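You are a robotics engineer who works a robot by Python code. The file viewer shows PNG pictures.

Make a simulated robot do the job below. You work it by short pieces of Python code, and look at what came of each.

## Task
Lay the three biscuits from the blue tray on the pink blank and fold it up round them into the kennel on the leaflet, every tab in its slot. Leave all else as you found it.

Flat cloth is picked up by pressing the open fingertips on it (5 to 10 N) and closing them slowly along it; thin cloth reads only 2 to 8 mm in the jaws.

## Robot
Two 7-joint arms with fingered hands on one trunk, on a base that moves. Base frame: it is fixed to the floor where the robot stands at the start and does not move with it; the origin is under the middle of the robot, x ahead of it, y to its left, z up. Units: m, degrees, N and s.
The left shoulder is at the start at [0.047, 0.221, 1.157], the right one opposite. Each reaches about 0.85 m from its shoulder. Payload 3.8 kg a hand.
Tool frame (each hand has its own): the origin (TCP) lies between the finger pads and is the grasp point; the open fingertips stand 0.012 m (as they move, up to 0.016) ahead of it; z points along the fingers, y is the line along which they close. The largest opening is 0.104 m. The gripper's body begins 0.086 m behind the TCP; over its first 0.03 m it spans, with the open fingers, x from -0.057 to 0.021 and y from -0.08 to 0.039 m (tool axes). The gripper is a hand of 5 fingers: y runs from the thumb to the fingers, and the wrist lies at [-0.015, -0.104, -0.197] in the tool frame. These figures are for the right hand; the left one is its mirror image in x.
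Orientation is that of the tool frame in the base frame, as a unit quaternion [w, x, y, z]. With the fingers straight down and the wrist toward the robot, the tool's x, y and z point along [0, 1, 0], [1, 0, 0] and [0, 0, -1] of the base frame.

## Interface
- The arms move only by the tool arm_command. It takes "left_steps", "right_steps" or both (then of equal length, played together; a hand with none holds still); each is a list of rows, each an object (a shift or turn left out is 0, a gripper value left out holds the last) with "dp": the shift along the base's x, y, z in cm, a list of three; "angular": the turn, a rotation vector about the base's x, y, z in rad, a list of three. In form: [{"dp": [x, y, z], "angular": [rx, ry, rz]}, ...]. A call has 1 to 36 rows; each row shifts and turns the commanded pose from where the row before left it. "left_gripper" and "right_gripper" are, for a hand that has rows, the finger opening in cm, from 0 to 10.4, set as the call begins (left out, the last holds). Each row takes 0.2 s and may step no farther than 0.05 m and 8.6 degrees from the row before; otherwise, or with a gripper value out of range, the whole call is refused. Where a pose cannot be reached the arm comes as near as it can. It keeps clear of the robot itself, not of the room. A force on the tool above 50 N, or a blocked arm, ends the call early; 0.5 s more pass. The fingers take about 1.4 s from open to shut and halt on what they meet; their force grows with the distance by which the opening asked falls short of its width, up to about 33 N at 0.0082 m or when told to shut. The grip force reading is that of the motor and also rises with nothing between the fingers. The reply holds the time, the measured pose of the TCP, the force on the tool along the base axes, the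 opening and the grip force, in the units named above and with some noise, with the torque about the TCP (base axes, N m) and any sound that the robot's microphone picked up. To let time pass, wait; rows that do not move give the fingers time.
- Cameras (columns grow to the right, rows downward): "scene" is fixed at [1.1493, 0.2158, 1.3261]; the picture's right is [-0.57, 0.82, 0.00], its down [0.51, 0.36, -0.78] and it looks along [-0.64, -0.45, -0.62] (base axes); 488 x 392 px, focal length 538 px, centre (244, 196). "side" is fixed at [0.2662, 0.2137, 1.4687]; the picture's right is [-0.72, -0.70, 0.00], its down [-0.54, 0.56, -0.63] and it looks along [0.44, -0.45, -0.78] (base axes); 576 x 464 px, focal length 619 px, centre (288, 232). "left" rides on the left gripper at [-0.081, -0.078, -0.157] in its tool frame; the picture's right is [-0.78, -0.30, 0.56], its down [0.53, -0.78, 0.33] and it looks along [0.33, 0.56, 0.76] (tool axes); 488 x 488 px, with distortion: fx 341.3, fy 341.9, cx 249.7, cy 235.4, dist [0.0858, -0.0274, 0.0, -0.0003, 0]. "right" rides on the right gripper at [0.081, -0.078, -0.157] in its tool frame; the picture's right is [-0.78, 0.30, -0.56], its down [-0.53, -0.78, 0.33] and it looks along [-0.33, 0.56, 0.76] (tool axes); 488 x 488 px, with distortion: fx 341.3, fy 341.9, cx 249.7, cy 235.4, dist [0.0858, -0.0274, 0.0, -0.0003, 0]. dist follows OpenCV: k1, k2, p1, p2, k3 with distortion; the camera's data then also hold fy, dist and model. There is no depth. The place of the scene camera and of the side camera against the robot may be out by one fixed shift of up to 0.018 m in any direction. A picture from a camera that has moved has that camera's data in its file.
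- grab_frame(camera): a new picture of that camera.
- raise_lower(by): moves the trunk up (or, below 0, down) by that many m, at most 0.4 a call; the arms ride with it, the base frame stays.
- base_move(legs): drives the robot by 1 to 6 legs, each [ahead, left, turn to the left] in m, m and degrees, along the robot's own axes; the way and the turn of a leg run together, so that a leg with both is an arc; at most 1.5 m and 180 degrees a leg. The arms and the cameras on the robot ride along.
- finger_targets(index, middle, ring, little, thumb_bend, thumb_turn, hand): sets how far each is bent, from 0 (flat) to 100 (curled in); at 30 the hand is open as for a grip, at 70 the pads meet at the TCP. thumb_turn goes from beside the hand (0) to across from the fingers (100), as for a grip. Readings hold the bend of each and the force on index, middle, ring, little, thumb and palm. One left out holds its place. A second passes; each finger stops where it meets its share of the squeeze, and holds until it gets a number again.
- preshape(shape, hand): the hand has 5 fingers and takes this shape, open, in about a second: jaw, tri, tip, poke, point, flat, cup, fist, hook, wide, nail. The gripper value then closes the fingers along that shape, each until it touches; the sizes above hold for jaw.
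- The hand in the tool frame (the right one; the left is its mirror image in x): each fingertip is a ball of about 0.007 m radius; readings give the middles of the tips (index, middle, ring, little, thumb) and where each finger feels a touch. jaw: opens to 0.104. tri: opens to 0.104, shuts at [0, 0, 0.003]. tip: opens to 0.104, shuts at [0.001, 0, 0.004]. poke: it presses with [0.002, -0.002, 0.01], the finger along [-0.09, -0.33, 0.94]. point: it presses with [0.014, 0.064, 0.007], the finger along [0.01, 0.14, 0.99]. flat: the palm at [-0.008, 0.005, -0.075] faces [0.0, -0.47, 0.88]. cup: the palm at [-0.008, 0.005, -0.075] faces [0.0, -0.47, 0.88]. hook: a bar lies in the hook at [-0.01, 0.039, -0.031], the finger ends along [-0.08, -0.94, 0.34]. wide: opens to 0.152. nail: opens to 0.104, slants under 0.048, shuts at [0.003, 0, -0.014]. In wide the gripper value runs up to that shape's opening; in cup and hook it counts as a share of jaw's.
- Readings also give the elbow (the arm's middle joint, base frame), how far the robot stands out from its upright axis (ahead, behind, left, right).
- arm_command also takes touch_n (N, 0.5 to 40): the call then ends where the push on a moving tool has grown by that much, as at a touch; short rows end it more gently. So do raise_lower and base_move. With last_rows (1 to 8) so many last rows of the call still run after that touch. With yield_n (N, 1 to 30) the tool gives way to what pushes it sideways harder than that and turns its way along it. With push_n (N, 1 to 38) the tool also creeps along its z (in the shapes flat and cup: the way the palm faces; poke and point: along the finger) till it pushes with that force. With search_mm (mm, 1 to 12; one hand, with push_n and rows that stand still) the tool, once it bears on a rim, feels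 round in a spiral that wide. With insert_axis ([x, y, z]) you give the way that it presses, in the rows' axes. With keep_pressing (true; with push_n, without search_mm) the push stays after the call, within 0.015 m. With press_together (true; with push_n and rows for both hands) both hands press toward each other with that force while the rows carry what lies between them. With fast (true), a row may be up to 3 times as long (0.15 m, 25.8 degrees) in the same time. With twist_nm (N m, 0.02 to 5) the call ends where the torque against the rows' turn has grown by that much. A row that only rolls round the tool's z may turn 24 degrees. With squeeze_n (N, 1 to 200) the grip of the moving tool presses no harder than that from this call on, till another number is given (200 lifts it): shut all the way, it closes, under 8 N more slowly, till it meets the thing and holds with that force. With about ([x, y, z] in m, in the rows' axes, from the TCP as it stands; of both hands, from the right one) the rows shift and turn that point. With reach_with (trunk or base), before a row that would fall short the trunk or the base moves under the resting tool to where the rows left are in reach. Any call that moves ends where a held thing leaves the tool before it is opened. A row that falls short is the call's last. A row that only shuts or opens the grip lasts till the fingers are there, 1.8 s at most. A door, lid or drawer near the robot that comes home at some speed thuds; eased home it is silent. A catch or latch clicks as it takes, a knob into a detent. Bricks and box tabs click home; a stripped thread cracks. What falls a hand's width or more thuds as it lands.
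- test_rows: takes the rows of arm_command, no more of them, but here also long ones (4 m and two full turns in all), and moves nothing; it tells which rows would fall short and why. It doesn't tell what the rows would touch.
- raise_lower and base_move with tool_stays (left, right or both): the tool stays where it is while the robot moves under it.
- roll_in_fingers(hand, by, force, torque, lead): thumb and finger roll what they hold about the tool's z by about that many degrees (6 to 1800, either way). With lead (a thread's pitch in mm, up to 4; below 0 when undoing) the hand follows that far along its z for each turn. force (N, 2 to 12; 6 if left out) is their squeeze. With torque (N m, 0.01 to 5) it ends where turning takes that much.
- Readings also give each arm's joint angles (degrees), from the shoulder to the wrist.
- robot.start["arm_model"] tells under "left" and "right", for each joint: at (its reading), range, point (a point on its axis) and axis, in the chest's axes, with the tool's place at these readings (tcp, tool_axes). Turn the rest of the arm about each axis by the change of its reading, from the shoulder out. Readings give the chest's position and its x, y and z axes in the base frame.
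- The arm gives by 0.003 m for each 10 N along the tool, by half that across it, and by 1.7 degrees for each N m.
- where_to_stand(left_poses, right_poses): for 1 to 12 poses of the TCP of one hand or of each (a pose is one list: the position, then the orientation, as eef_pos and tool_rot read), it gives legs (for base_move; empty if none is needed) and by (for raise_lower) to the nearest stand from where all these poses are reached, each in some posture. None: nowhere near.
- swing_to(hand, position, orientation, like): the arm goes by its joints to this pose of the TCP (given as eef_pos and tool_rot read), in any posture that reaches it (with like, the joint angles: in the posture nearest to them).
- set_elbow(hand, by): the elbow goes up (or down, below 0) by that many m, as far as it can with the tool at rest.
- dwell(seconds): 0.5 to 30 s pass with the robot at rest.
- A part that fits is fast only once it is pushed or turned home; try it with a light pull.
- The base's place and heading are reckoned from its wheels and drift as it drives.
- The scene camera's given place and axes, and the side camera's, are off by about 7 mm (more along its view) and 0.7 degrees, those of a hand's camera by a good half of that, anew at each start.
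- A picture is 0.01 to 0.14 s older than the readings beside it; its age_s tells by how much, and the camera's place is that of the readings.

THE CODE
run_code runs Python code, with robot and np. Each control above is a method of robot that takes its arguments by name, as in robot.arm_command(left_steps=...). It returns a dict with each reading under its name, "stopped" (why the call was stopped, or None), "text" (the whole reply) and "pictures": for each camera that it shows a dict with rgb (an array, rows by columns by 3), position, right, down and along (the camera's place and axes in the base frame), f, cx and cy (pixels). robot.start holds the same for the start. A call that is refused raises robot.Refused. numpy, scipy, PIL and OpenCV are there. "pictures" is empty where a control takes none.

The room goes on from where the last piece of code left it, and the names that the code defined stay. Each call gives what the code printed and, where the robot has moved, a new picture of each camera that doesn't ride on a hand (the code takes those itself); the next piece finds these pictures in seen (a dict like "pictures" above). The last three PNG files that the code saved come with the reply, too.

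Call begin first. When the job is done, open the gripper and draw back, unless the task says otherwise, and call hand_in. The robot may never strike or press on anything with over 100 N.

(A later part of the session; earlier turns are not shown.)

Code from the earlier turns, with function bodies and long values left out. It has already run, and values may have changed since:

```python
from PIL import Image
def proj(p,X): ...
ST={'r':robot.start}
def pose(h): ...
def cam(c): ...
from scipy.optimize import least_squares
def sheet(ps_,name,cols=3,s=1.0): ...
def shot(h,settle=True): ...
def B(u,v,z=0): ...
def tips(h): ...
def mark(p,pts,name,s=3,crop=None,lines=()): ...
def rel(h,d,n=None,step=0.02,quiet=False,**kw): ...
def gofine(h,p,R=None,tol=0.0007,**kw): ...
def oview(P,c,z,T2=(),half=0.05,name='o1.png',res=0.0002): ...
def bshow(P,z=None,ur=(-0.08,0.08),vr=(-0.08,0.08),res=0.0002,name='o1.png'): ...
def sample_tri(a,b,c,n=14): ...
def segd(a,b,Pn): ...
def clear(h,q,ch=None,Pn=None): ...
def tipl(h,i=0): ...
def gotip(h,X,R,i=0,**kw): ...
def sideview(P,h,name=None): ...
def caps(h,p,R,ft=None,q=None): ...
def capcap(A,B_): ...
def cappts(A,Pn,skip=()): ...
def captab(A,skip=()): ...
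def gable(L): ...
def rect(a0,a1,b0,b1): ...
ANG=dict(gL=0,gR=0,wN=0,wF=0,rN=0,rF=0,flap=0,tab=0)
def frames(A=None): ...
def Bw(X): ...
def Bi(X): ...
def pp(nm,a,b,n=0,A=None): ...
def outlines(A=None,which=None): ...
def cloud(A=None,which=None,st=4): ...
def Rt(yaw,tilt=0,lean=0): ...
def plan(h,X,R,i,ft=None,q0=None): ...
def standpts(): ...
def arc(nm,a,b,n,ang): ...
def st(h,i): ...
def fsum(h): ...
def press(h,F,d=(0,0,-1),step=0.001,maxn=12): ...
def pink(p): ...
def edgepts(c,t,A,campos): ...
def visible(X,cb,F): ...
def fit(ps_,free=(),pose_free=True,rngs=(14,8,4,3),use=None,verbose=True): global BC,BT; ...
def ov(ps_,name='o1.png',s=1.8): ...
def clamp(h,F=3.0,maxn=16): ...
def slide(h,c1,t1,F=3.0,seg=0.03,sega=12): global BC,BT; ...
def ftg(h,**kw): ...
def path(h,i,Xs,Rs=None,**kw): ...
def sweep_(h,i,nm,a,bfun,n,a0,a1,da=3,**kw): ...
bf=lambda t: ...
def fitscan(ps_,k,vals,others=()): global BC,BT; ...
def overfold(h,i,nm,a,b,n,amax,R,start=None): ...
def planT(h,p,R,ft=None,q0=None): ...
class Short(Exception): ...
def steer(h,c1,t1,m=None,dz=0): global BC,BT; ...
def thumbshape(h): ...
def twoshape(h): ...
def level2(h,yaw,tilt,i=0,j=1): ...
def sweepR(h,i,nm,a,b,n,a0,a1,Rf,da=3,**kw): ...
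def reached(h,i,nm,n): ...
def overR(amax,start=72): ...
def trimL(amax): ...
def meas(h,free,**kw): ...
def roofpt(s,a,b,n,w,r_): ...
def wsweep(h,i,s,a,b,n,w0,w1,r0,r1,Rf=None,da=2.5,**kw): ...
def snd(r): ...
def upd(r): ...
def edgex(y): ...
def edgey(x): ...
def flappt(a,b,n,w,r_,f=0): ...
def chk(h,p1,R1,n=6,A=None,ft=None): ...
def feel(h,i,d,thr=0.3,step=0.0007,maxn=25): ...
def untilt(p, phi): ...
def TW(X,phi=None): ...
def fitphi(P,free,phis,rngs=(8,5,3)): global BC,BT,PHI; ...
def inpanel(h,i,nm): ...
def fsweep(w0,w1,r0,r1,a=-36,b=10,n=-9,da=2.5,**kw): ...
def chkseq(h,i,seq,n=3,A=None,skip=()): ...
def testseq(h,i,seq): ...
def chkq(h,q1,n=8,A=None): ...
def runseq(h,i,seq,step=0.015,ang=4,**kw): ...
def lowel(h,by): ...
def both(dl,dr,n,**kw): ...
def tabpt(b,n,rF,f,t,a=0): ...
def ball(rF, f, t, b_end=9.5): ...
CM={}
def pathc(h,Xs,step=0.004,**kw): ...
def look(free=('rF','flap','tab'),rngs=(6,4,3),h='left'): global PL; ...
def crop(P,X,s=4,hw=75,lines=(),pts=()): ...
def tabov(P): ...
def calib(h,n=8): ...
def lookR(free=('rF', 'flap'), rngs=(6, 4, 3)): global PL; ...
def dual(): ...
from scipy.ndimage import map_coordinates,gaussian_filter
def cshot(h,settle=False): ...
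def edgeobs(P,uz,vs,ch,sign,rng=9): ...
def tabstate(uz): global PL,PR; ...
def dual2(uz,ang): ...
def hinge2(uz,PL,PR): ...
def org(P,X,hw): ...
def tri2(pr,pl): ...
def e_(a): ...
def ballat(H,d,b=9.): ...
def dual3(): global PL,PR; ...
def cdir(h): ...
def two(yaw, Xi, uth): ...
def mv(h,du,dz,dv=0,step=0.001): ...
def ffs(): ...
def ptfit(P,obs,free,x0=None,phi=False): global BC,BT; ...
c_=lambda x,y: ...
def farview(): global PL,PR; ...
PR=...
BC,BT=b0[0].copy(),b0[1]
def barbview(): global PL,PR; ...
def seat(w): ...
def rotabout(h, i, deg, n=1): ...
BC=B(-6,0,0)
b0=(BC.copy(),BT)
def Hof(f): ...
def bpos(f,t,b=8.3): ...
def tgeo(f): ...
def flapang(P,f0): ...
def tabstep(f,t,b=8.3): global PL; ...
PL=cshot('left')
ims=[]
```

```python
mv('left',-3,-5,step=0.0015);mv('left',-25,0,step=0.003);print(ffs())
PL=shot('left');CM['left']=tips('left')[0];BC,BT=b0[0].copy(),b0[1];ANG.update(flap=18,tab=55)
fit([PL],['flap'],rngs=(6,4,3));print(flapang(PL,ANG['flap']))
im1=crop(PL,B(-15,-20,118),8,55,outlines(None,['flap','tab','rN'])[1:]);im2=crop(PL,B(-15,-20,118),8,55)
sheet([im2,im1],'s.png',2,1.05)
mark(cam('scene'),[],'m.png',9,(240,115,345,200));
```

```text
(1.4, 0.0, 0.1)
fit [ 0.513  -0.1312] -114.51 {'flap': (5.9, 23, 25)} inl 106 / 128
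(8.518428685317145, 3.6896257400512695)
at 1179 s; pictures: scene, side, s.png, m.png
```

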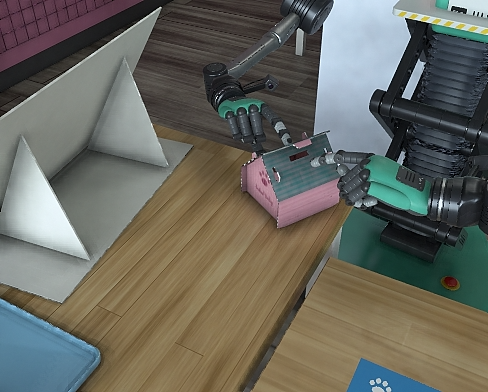

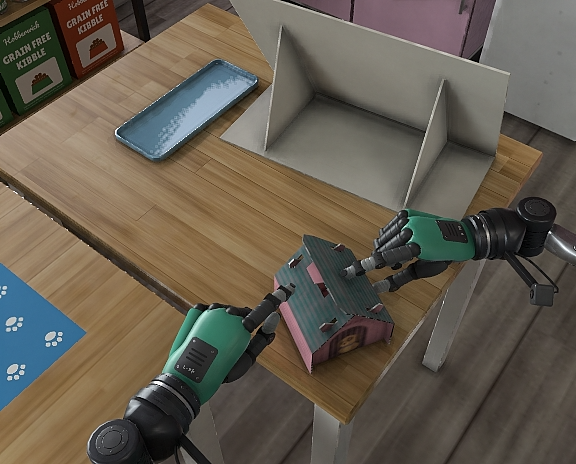

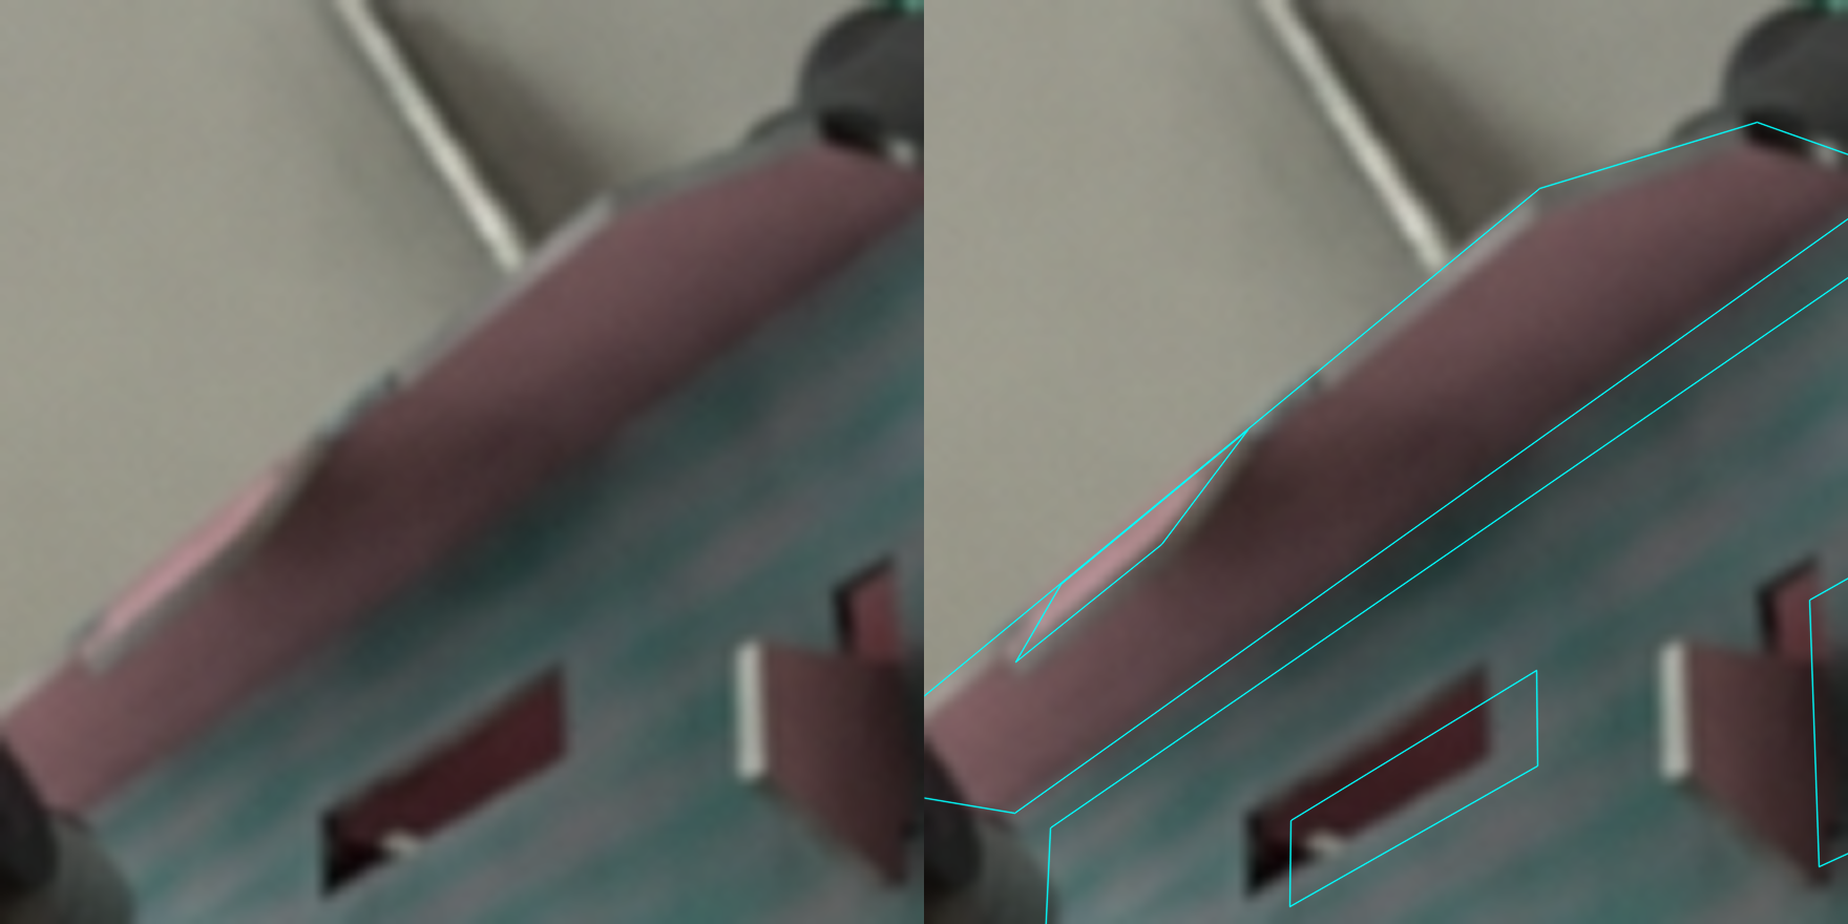

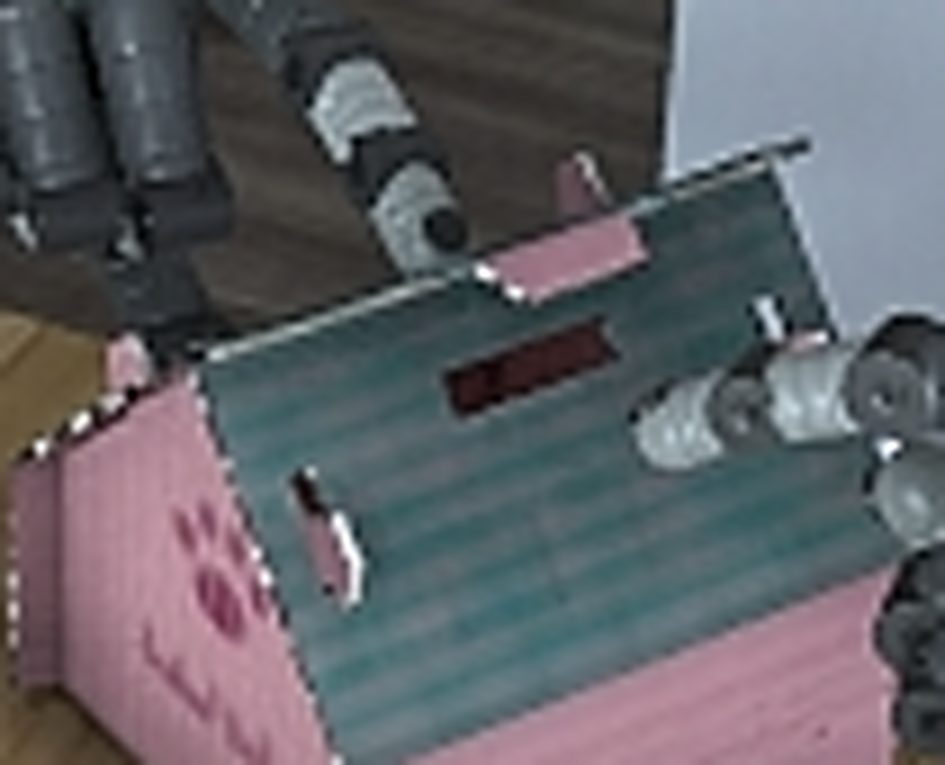

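```python
import inspect
print(BC,BT,ANG)
for h in ['left','right']:
    print(h,pose(h),Bi(tips(h)[0]),Bi(tips(h)[4]))
print(ffs())
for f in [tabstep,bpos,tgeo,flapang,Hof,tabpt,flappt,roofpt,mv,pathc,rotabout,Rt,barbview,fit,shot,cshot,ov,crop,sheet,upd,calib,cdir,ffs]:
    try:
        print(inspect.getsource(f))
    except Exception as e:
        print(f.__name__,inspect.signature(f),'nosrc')
```

```text
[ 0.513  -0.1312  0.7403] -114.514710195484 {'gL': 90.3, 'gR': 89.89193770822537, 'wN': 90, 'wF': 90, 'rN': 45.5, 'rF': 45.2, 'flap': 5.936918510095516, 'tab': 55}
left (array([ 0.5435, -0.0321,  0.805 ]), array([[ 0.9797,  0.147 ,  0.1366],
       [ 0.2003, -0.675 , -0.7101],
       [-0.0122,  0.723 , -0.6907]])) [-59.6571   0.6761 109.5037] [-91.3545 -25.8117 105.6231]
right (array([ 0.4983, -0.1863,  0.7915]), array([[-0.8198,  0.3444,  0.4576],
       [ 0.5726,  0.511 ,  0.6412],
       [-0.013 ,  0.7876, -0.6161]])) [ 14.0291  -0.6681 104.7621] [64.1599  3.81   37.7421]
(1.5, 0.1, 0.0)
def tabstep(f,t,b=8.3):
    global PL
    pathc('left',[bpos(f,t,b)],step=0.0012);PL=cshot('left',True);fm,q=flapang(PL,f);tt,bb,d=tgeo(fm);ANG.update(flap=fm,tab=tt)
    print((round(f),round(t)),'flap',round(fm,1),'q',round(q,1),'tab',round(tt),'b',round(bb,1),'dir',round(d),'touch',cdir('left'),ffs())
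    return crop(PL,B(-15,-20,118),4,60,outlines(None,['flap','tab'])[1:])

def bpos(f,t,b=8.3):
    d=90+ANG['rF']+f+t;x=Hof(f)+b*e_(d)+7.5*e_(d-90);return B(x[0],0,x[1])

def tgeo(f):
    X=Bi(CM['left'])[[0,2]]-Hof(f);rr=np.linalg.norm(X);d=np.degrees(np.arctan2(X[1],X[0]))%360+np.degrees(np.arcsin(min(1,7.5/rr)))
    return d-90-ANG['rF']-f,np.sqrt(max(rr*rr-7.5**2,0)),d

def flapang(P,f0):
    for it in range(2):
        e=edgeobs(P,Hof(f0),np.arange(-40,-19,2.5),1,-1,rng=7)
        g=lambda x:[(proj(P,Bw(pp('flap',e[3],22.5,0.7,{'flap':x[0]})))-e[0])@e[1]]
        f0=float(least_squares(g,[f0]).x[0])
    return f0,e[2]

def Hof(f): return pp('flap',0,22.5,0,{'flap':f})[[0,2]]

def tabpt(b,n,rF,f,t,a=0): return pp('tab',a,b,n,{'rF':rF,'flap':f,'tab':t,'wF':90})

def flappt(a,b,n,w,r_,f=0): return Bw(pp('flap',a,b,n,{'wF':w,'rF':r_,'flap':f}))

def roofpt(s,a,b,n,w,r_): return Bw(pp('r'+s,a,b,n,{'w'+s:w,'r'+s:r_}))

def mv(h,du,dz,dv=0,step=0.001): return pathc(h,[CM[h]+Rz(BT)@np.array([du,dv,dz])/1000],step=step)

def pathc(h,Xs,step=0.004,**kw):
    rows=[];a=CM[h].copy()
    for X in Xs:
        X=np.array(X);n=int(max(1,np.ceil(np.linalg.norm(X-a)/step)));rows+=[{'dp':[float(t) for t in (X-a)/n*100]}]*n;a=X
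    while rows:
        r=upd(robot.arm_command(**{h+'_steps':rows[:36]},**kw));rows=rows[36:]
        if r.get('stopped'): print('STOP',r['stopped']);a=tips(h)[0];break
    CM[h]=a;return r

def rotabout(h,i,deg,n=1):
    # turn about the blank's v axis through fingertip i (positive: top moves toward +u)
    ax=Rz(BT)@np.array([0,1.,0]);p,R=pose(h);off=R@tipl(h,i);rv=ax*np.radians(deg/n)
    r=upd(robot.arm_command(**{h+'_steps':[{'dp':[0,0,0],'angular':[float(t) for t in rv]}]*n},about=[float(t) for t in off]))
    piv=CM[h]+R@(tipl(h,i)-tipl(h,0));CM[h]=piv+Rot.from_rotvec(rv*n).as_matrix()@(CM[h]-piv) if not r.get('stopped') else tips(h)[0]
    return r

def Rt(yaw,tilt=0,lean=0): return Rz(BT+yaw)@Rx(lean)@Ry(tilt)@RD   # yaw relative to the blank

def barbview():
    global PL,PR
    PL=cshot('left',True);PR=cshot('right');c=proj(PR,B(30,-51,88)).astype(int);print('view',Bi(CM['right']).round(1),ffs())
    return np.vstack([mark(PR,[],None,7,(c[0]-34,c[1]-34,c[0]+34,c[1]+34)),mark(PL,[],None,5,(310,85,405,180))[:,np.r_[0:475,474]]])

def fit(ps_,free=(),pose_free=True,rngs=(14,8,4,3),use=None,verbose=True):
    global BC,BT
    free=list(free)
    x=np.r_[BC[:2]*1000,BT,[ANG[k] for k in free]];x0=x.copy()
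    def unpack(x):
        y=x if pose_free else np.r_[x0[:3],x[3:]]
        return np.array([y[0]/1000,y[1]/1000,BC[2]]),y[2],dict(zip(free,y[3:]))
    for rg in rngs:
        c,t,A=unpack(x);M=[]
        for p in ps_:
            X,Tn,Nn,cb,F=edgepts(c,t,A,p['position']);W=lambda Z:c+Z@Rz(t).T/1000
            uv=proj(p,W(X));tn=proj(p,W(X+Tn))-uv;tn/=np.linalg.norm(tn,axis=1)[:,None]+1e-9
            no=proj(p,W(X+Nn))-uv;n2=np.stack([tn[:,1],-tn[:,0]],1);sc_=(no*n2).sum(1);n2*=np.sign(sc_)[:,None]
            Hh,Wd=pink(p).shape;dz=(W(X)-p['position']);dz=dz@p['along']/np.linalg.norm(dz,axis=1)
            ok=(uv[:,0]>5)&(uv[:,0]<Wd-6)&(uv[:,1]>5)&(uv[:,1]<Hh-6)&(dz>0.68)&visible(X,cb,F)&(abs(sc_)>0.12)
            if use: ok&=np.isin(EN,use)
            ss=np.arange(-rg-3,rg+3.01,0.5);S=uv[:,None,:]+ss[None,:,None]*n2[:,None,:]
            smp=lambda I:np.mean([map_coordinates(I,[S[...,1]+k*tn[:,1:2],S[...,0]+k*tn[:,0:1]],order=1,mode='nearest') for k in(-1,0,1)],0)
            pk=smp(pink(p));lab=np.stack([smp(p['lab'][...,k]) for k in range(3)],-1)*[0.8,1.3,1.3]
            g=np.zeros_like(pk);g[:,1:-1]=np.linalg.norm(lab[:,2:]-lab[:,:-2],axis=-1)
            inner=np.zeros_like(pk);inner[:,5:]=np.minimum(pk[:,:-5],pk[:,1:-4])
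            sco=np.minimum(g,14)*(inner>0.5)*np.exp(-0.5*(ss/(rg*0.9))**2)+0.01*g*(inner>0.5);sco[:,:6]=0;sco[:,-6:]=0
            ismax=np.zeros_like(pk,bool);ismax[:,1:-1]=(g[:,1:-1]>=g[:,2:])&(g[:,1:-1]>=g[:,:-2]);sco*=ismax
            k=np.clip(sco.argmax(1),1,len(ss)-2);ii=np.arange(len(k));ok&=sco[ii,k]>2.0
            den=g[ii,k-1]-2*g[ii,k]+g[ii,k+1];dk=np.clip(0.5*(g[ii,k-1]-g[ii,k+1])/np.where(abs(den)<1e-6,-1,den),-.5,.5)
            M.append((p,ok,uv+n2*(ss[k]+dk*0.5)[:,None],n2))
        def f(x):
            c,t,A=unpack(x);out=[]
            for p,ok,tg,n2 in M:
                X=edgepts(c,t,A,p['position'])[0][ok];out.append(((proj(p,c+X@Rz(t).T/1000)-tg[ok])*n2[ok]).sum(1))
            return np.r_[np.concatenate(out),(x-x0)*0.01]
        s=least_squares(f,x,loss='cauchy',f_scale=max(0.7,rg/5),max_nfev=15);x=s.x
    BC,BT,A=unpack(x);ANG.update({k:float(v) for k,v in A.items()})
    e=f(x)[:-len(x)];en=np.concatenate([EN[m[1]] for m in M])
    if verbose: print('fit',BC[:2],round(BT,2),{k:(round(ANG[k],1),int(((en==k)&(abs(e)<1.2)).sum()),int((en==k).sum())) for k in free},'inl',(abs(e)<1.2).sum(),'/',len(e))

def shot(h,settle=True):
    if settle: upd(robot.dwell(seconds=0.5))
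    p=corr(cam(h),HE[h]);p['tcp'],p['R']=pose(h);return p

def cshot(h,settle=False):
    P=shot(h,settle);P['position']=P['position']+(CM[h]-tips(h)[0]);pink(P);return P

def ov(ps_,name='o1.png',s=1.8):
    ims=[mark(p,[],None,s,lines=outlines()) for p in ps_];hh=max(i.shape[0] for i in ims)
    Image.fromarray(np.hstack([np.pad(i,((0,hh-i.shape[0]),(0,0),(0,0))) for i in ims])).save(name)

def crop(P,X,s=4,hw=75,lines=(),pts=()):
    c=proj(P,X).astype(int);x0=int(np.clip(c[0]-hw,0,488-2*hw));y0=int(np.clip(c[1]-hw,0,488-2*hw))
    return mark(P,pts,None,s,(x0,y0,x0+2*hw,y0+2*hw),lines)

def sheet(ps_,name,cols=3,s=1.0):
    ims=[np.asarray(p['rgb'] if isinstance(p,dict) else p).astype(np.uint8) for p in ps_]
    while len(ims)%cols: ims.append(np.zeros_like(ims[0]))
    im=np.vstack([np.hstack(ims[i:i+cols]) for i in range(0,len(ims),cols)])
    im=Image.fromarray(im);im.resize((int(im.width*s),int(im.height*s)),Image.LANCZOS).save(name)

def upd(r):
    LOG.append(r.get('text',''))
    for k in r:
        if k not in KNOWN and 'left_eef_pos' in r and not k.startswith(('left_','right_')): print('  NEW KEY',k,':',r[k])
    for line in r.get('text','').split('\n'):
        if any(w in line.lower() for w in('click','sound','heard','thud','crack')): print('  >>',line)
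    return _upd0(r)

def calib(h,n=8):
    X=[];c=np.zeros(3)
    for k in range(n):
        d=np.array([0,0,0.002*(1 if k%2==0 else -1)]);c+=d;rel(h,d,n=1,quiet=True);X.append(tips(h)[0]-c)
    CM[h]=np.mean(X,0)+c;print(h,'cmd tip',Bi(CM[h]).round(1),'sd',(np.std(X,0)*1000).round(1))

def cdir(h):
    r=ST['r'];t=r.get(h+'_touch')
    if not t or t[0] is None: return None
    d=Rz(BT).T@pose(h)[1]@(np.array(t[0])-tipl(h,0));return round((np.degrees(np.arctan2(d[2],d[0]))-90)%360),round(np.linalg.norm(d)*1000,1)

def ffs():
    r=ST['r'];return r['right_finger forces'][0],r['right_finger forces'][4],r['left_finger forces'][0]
at 1179 s; pictures: none, as the robot has not moved
```

View /workdir/runs/start0/leaf.png

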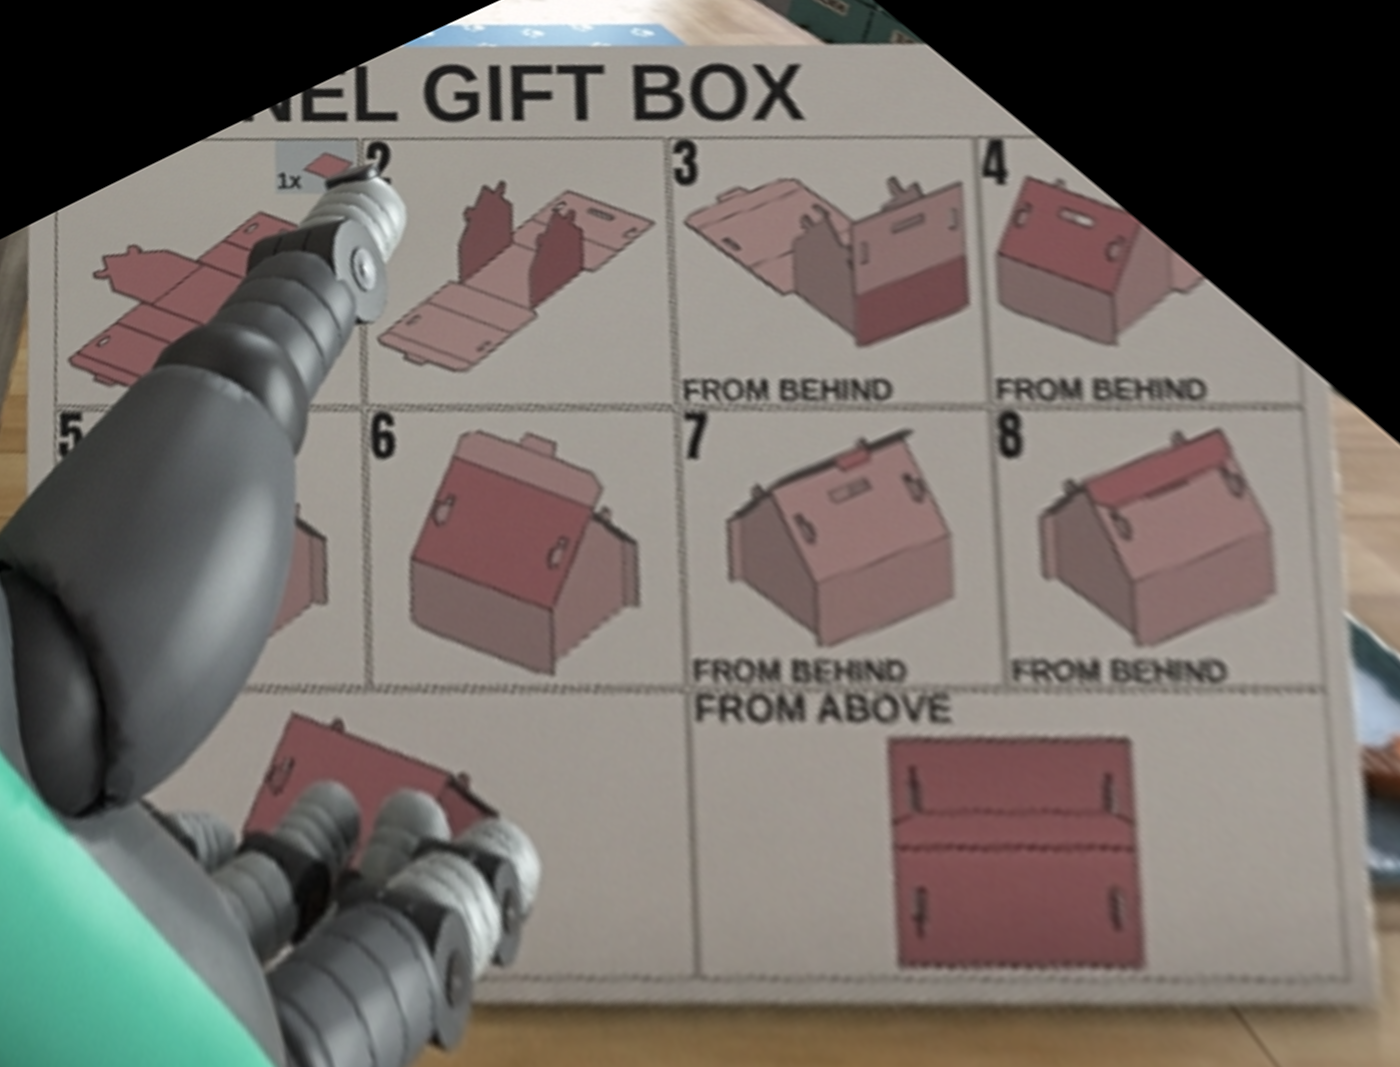

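```python
PL=cshot('left',True);PR=cshot('right')
print(Bi(CM['left']),Bi(CM['right']))
ov([PL,PR],'o1.png',1.9)
SD=cam('side');SC=cam('scene')
Image.fromarray(np.hstack([mark(PL,[],None,2),mark(PR,[],None,2)])).save('o2.png')
a=mark(SD,[],None,1.7);b=mark(SC,[],None,2.0);hh=max(a.shape[0],b.shape[0])
Image.fromarray(np.hstack([np.pad(i,((0,hh-i.shape[0]),(0,0),(0,0))) for i in (a,b)])).save('o3.png')
print(ST['r']['text'])
```

```text
[-59.6571   0.6761 109.5037] [ 13.5272  -0.7305 105.9273]
time: 1179.4
left_eef_pos: [0.5435, -0.0322, 0.805]
left_tool_rot: [0.392, 0.915, 0.095, 0.034]
left_force: [0.0, 0.6, -0.9]
left_mean force: [0.18, 0.2, 0.11]
left_ft_torque: [-0.04, 0.0, 0.03]
left_grip_width: 0.0
left_grasp_force: 0.1
left_shape: point
left_bend: [29.0, 100.0, 100.0, 100.0, 99.0, 87.0]
left_finger forces: [0.1, 0.0, 0.1, 0.1, 0.1, 0.0]
left_fingertips: [[-0.0146, 0.0621, 0.0004], [0.0097, -0.0064, -0.0573], [0.0239, -0.0082, -0.0621], [0.0375, -0.0094, -0.0665], [-0.0173, 0.0308, -0.0267]]
left_joint angles: [45.4, 22.3, -46.1, 58.9, 131.3, -55.0, -98.4]
left_elbow: [0.2182, 0.2878, 0.95]
right_eef_pos: [0.4983, -0.1863, 0.7915]
right_tool_rot: [0.137, 0.267, 0.858, 0.416]
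right_force: [-0.6, -0.5, 1.4]
right_mean force: [0.04, -0.46, 1.53]
right_ft_torque: [0.09, -0.06, 0.01]
right_grip_width: 0.0694
right_grasp_force: 0.9
right_shape: fingers
right_bend: [25.0, 100.0, 100.0, 100.0, 49.0, 100.0]
right_finger forces: [1.3, 0.0, 0.0, 0.0, 0.0, 0.0]
right_fingertips: [[0.0169, 0.0668, -0.0019], [-0.0096, -0.0063, -0.0577], [-0.0249, -0.0102, -0.0609], [-0.0368, -0.0089, -0.0678], [0.0043, -0.016, 0.0013]]
right_touch: [[0.0172, 0.0658, 0.0045], -, -, -, -]
right_joint angles: [9.0, 23.1, -2.5, 83.4, 115.7, -55.9, -96.5]
right_elbow: [0.0592, -0.3589, 0.8898]
trunk travel left (down, up): [-0.236, 0.221]
robot x, y, heading: [-0.0179, -0.0253, -0.4]
stands out: [0.617, 0.369, 0.39, 0.401]
chest position: [-0.0137, -0.0244, 1.1612]
chest axes: [[0.9915, -0.0089, -0.1295], [0.009, 1.0, 0.0001], [0.1295, -0.0012, 0.9916]]
at 1179 s; pictures: scene, side, o1.png, o2.png, o3.png
```

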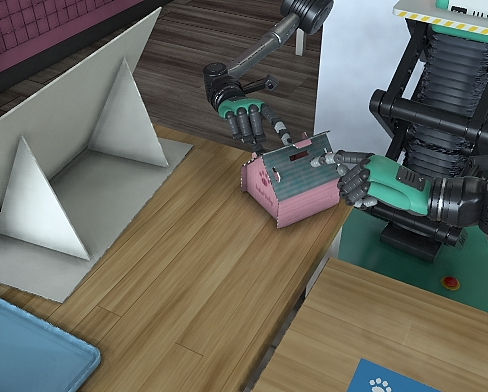

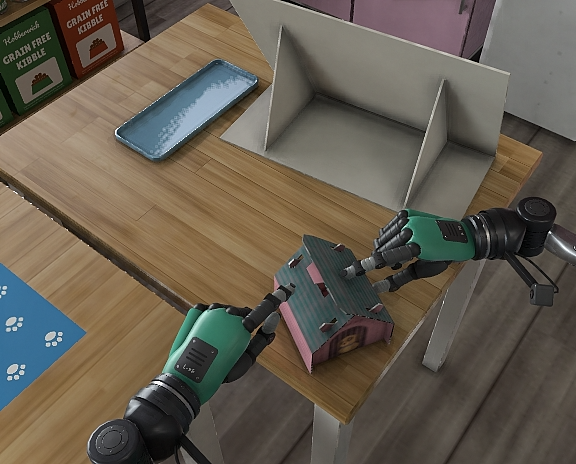

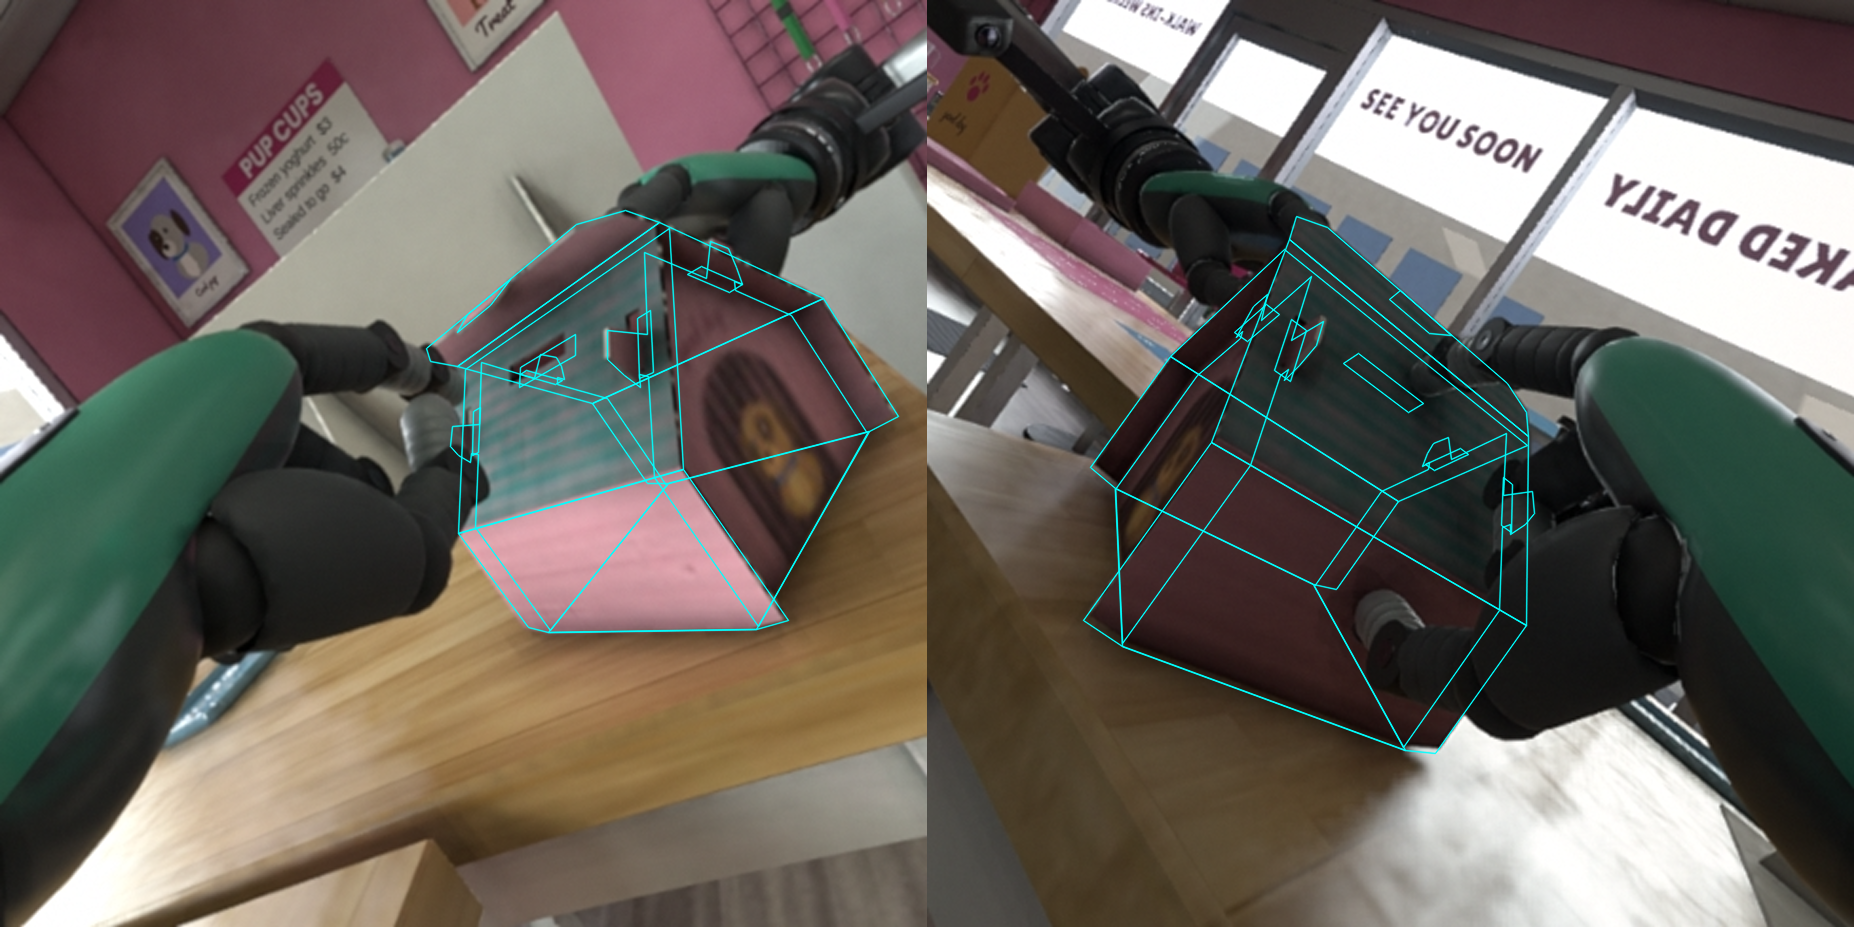

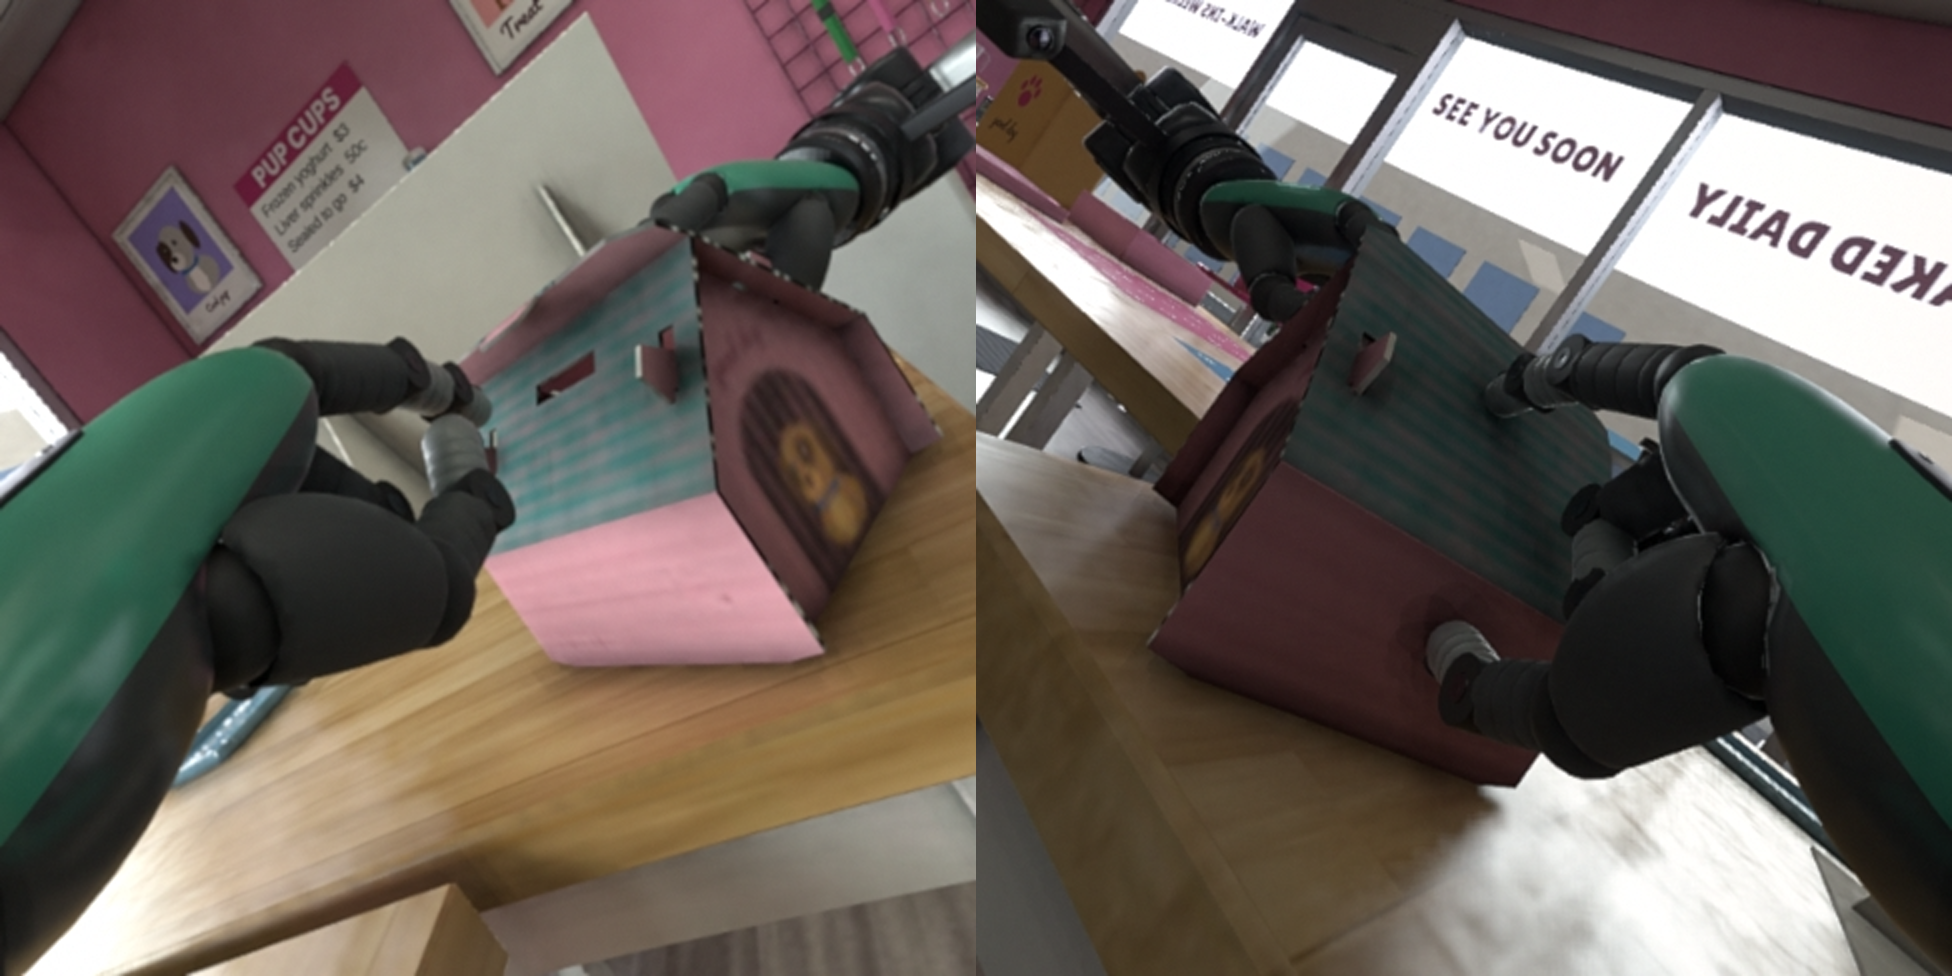

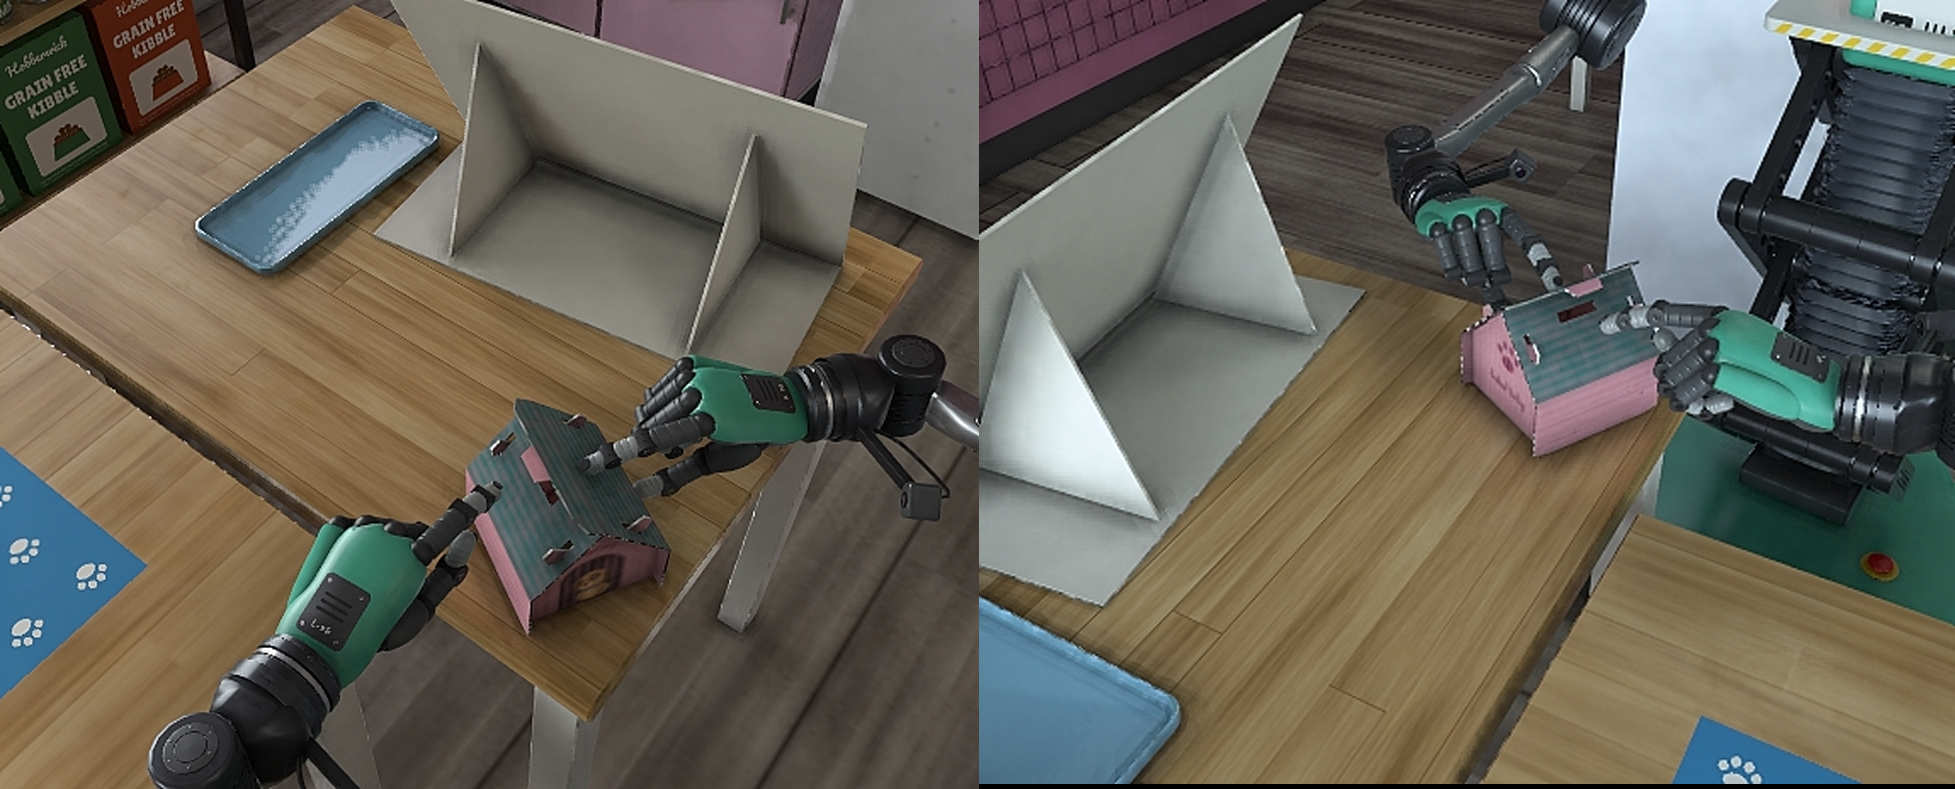

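```python
ANG['rN']=42.5
PL=shot('left');CM['left']=tips('left')[0];pink(PL)
fit([PL],['wN'],rngs=(5,3,3));ANG['wN']=90
f0,q=flapang(PL,6);print('flap',f0,q,Hof(f0),Bi(CM['left']))
ANG['flap']=f0
pathc('left',[B(-50,0,125),B(-39,0,140),B(-29,0,139)],step=0.004)
ims=[]
for f,t in [(f0,30),(f0,45),(f0,55),(10,62),(14,70)]:
    ims.append(tabstep(f,t,7.0))
    if ffs()[2]>3.5: break
sheet(ims,'o1.png',3,1.0)
```

```text
fit [ 0.5132 -0.1326] -114.36 {'wN': (88.8, 28, 34)} inl 104 / 119
flap 8.10791341043863 4.108816146850586 [-20.8718 126.3718] [-60.852    0.0637 109.5037]
(8, 30) flap 10.9 q 3.9 tab 19 b 7.6 dir 165 touch None (1.2, 0.0, 0.1)
(8, 45) flap 11.3 q 3.2 tab 34 b 7.2 dir 180 touch None (1.3, 0.0, 0.0)
(8, 55) flap 19.2 q 3.4 tab 17 b 8.0 dir 171 touch None (1.3, 0.1, 0.0)
(10, 62) flap 19.2 q 3.0 tab 33 b 7.0 dir 187 touch None (1.2, 0.1, 0.3)
(14, 70) flap 19.4 q 3.1 tab 56 b 6.2 dir 211 touch (211, np.float64(6.0)) (1.3, 0.0, 0.5)
at 1190 s; pictures: scene, side, o1.png
```

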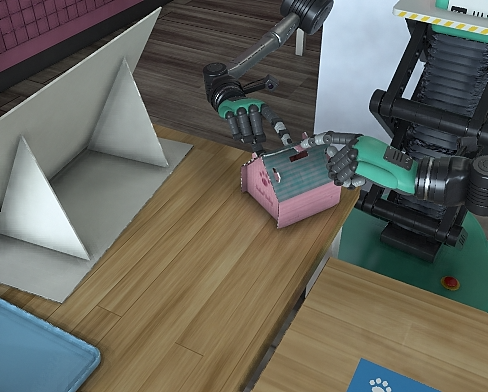

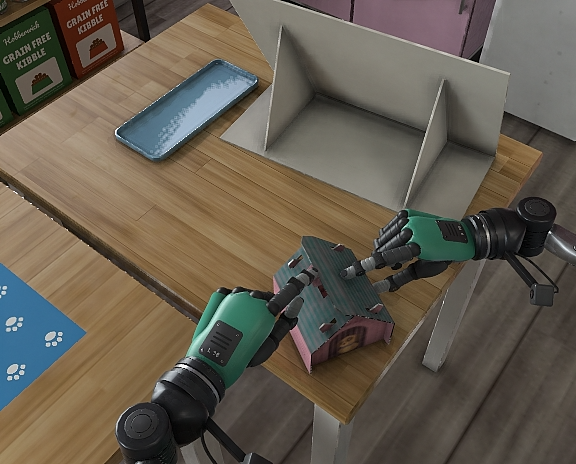

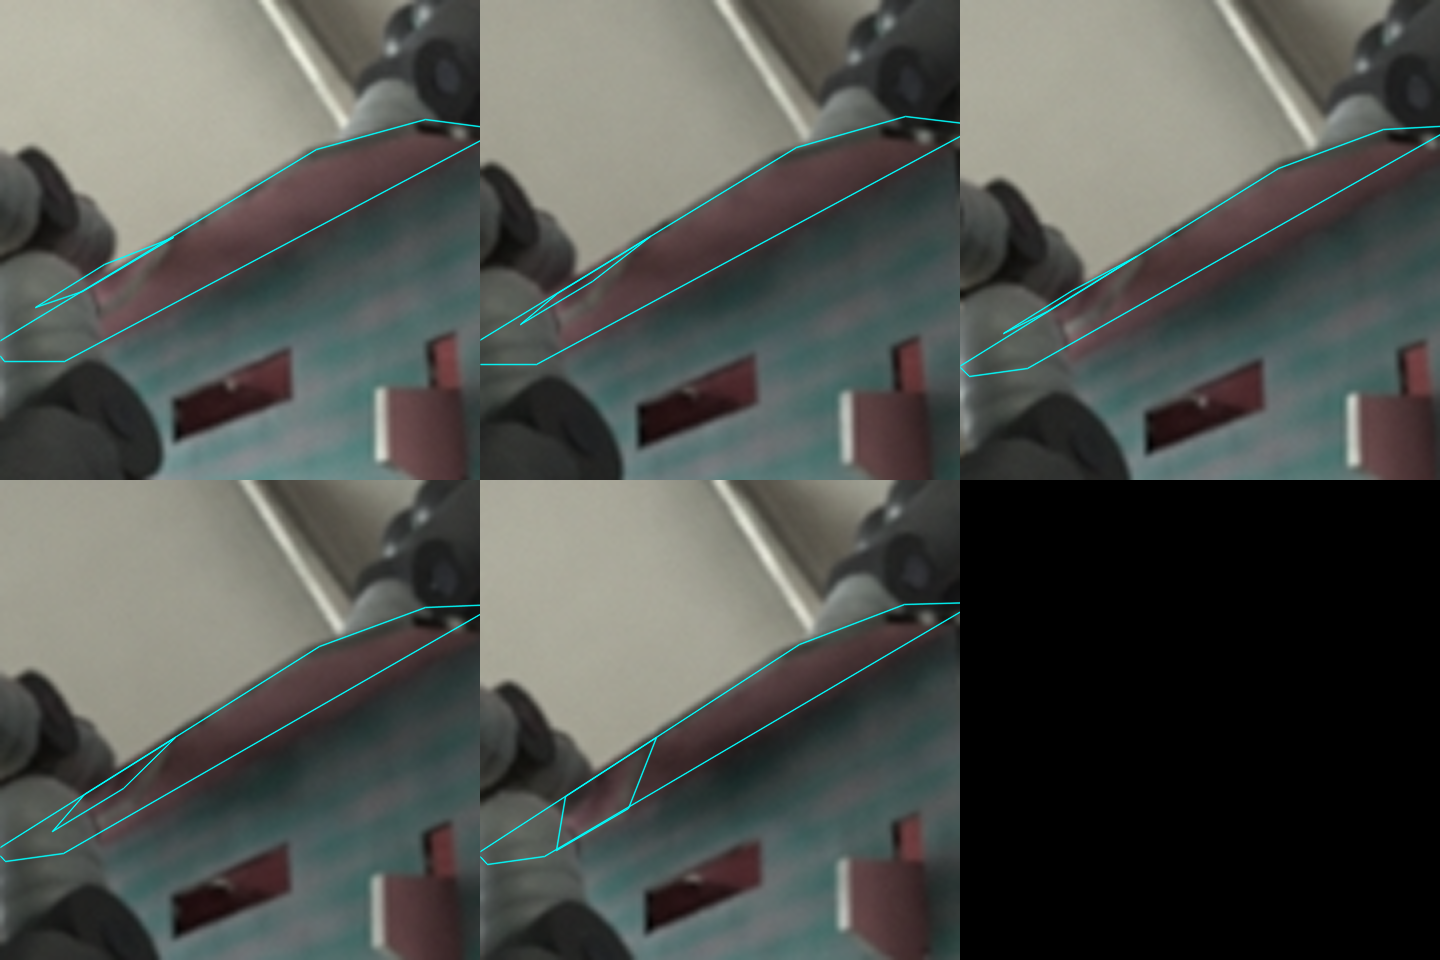

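```python
c=proj(PL,B(-15,-20,118)).astype(int)
box=(c[0]-80,c[1]-60,c[0]+70,c[1]+45)
L=[]
for f in (0,10,20,30):
    H=Hof(f);L.append(Bw([(H[0],-45,H[1]),(H[0],15,H[1])]))
a=mark(PL,[],None,6,box);b=mark(PL,[],None,6,box,L)
Image.fromarray(np.hstack([a,b])).save('o1.png')
H=Hof(10);vs=np.arange(-40,-19,2.5)
X=Bw([(H[0],v,H[1]) for v in vs]);uv=proj(PL,X);t=uv[-1]-uv[0];t/=np.linalg.norm(t);n=np.array([-t[1],t[0]]);n*=-np.sign(n[1])
ss=np.arange(-7,7.1,0.5)
for ch in range(3):
    print(ch,np.round(np.median([map_coordinates(PL['lab'][...,ch],[p[1]+ss*n[1],p[0]+ss*n[0]],order=1) for p in uv],0)).astype(int))
for f in (0,10,20,30,40): 
    H=Hof(f);print(f,((proj(PL,B(H[0],-30,H[1]))-uv.mean(0))@n).round(2))
print(Bi(PL['position']))
```

```text
0 [33 35 36 37 40 46 53 59 64 66 66 66 66 66 66 66 66 66 66 66 66 66 66 66 66 67 67 67 67]
1 [ 4  3  1  0 -1 -1 -2 -2 -2 -2 -2 -2 -2 -2 -2 -2 -2 -2 -2 -2 -2 -2 -2 -2 -2 -2 -2 -2 -2]
2 [3 3 3 3 4 5 6 6 7 7 7 7 7 7 7 7 7 7 7 7 7 7 7 7 7 7 7 7 7]
0 5.27
10 -0.0
20 -5.94
30 -12.33
40 -18.95
[-162.6101 -180.0804  131.539 ]
at 1190 s; pictures: o1.png
```

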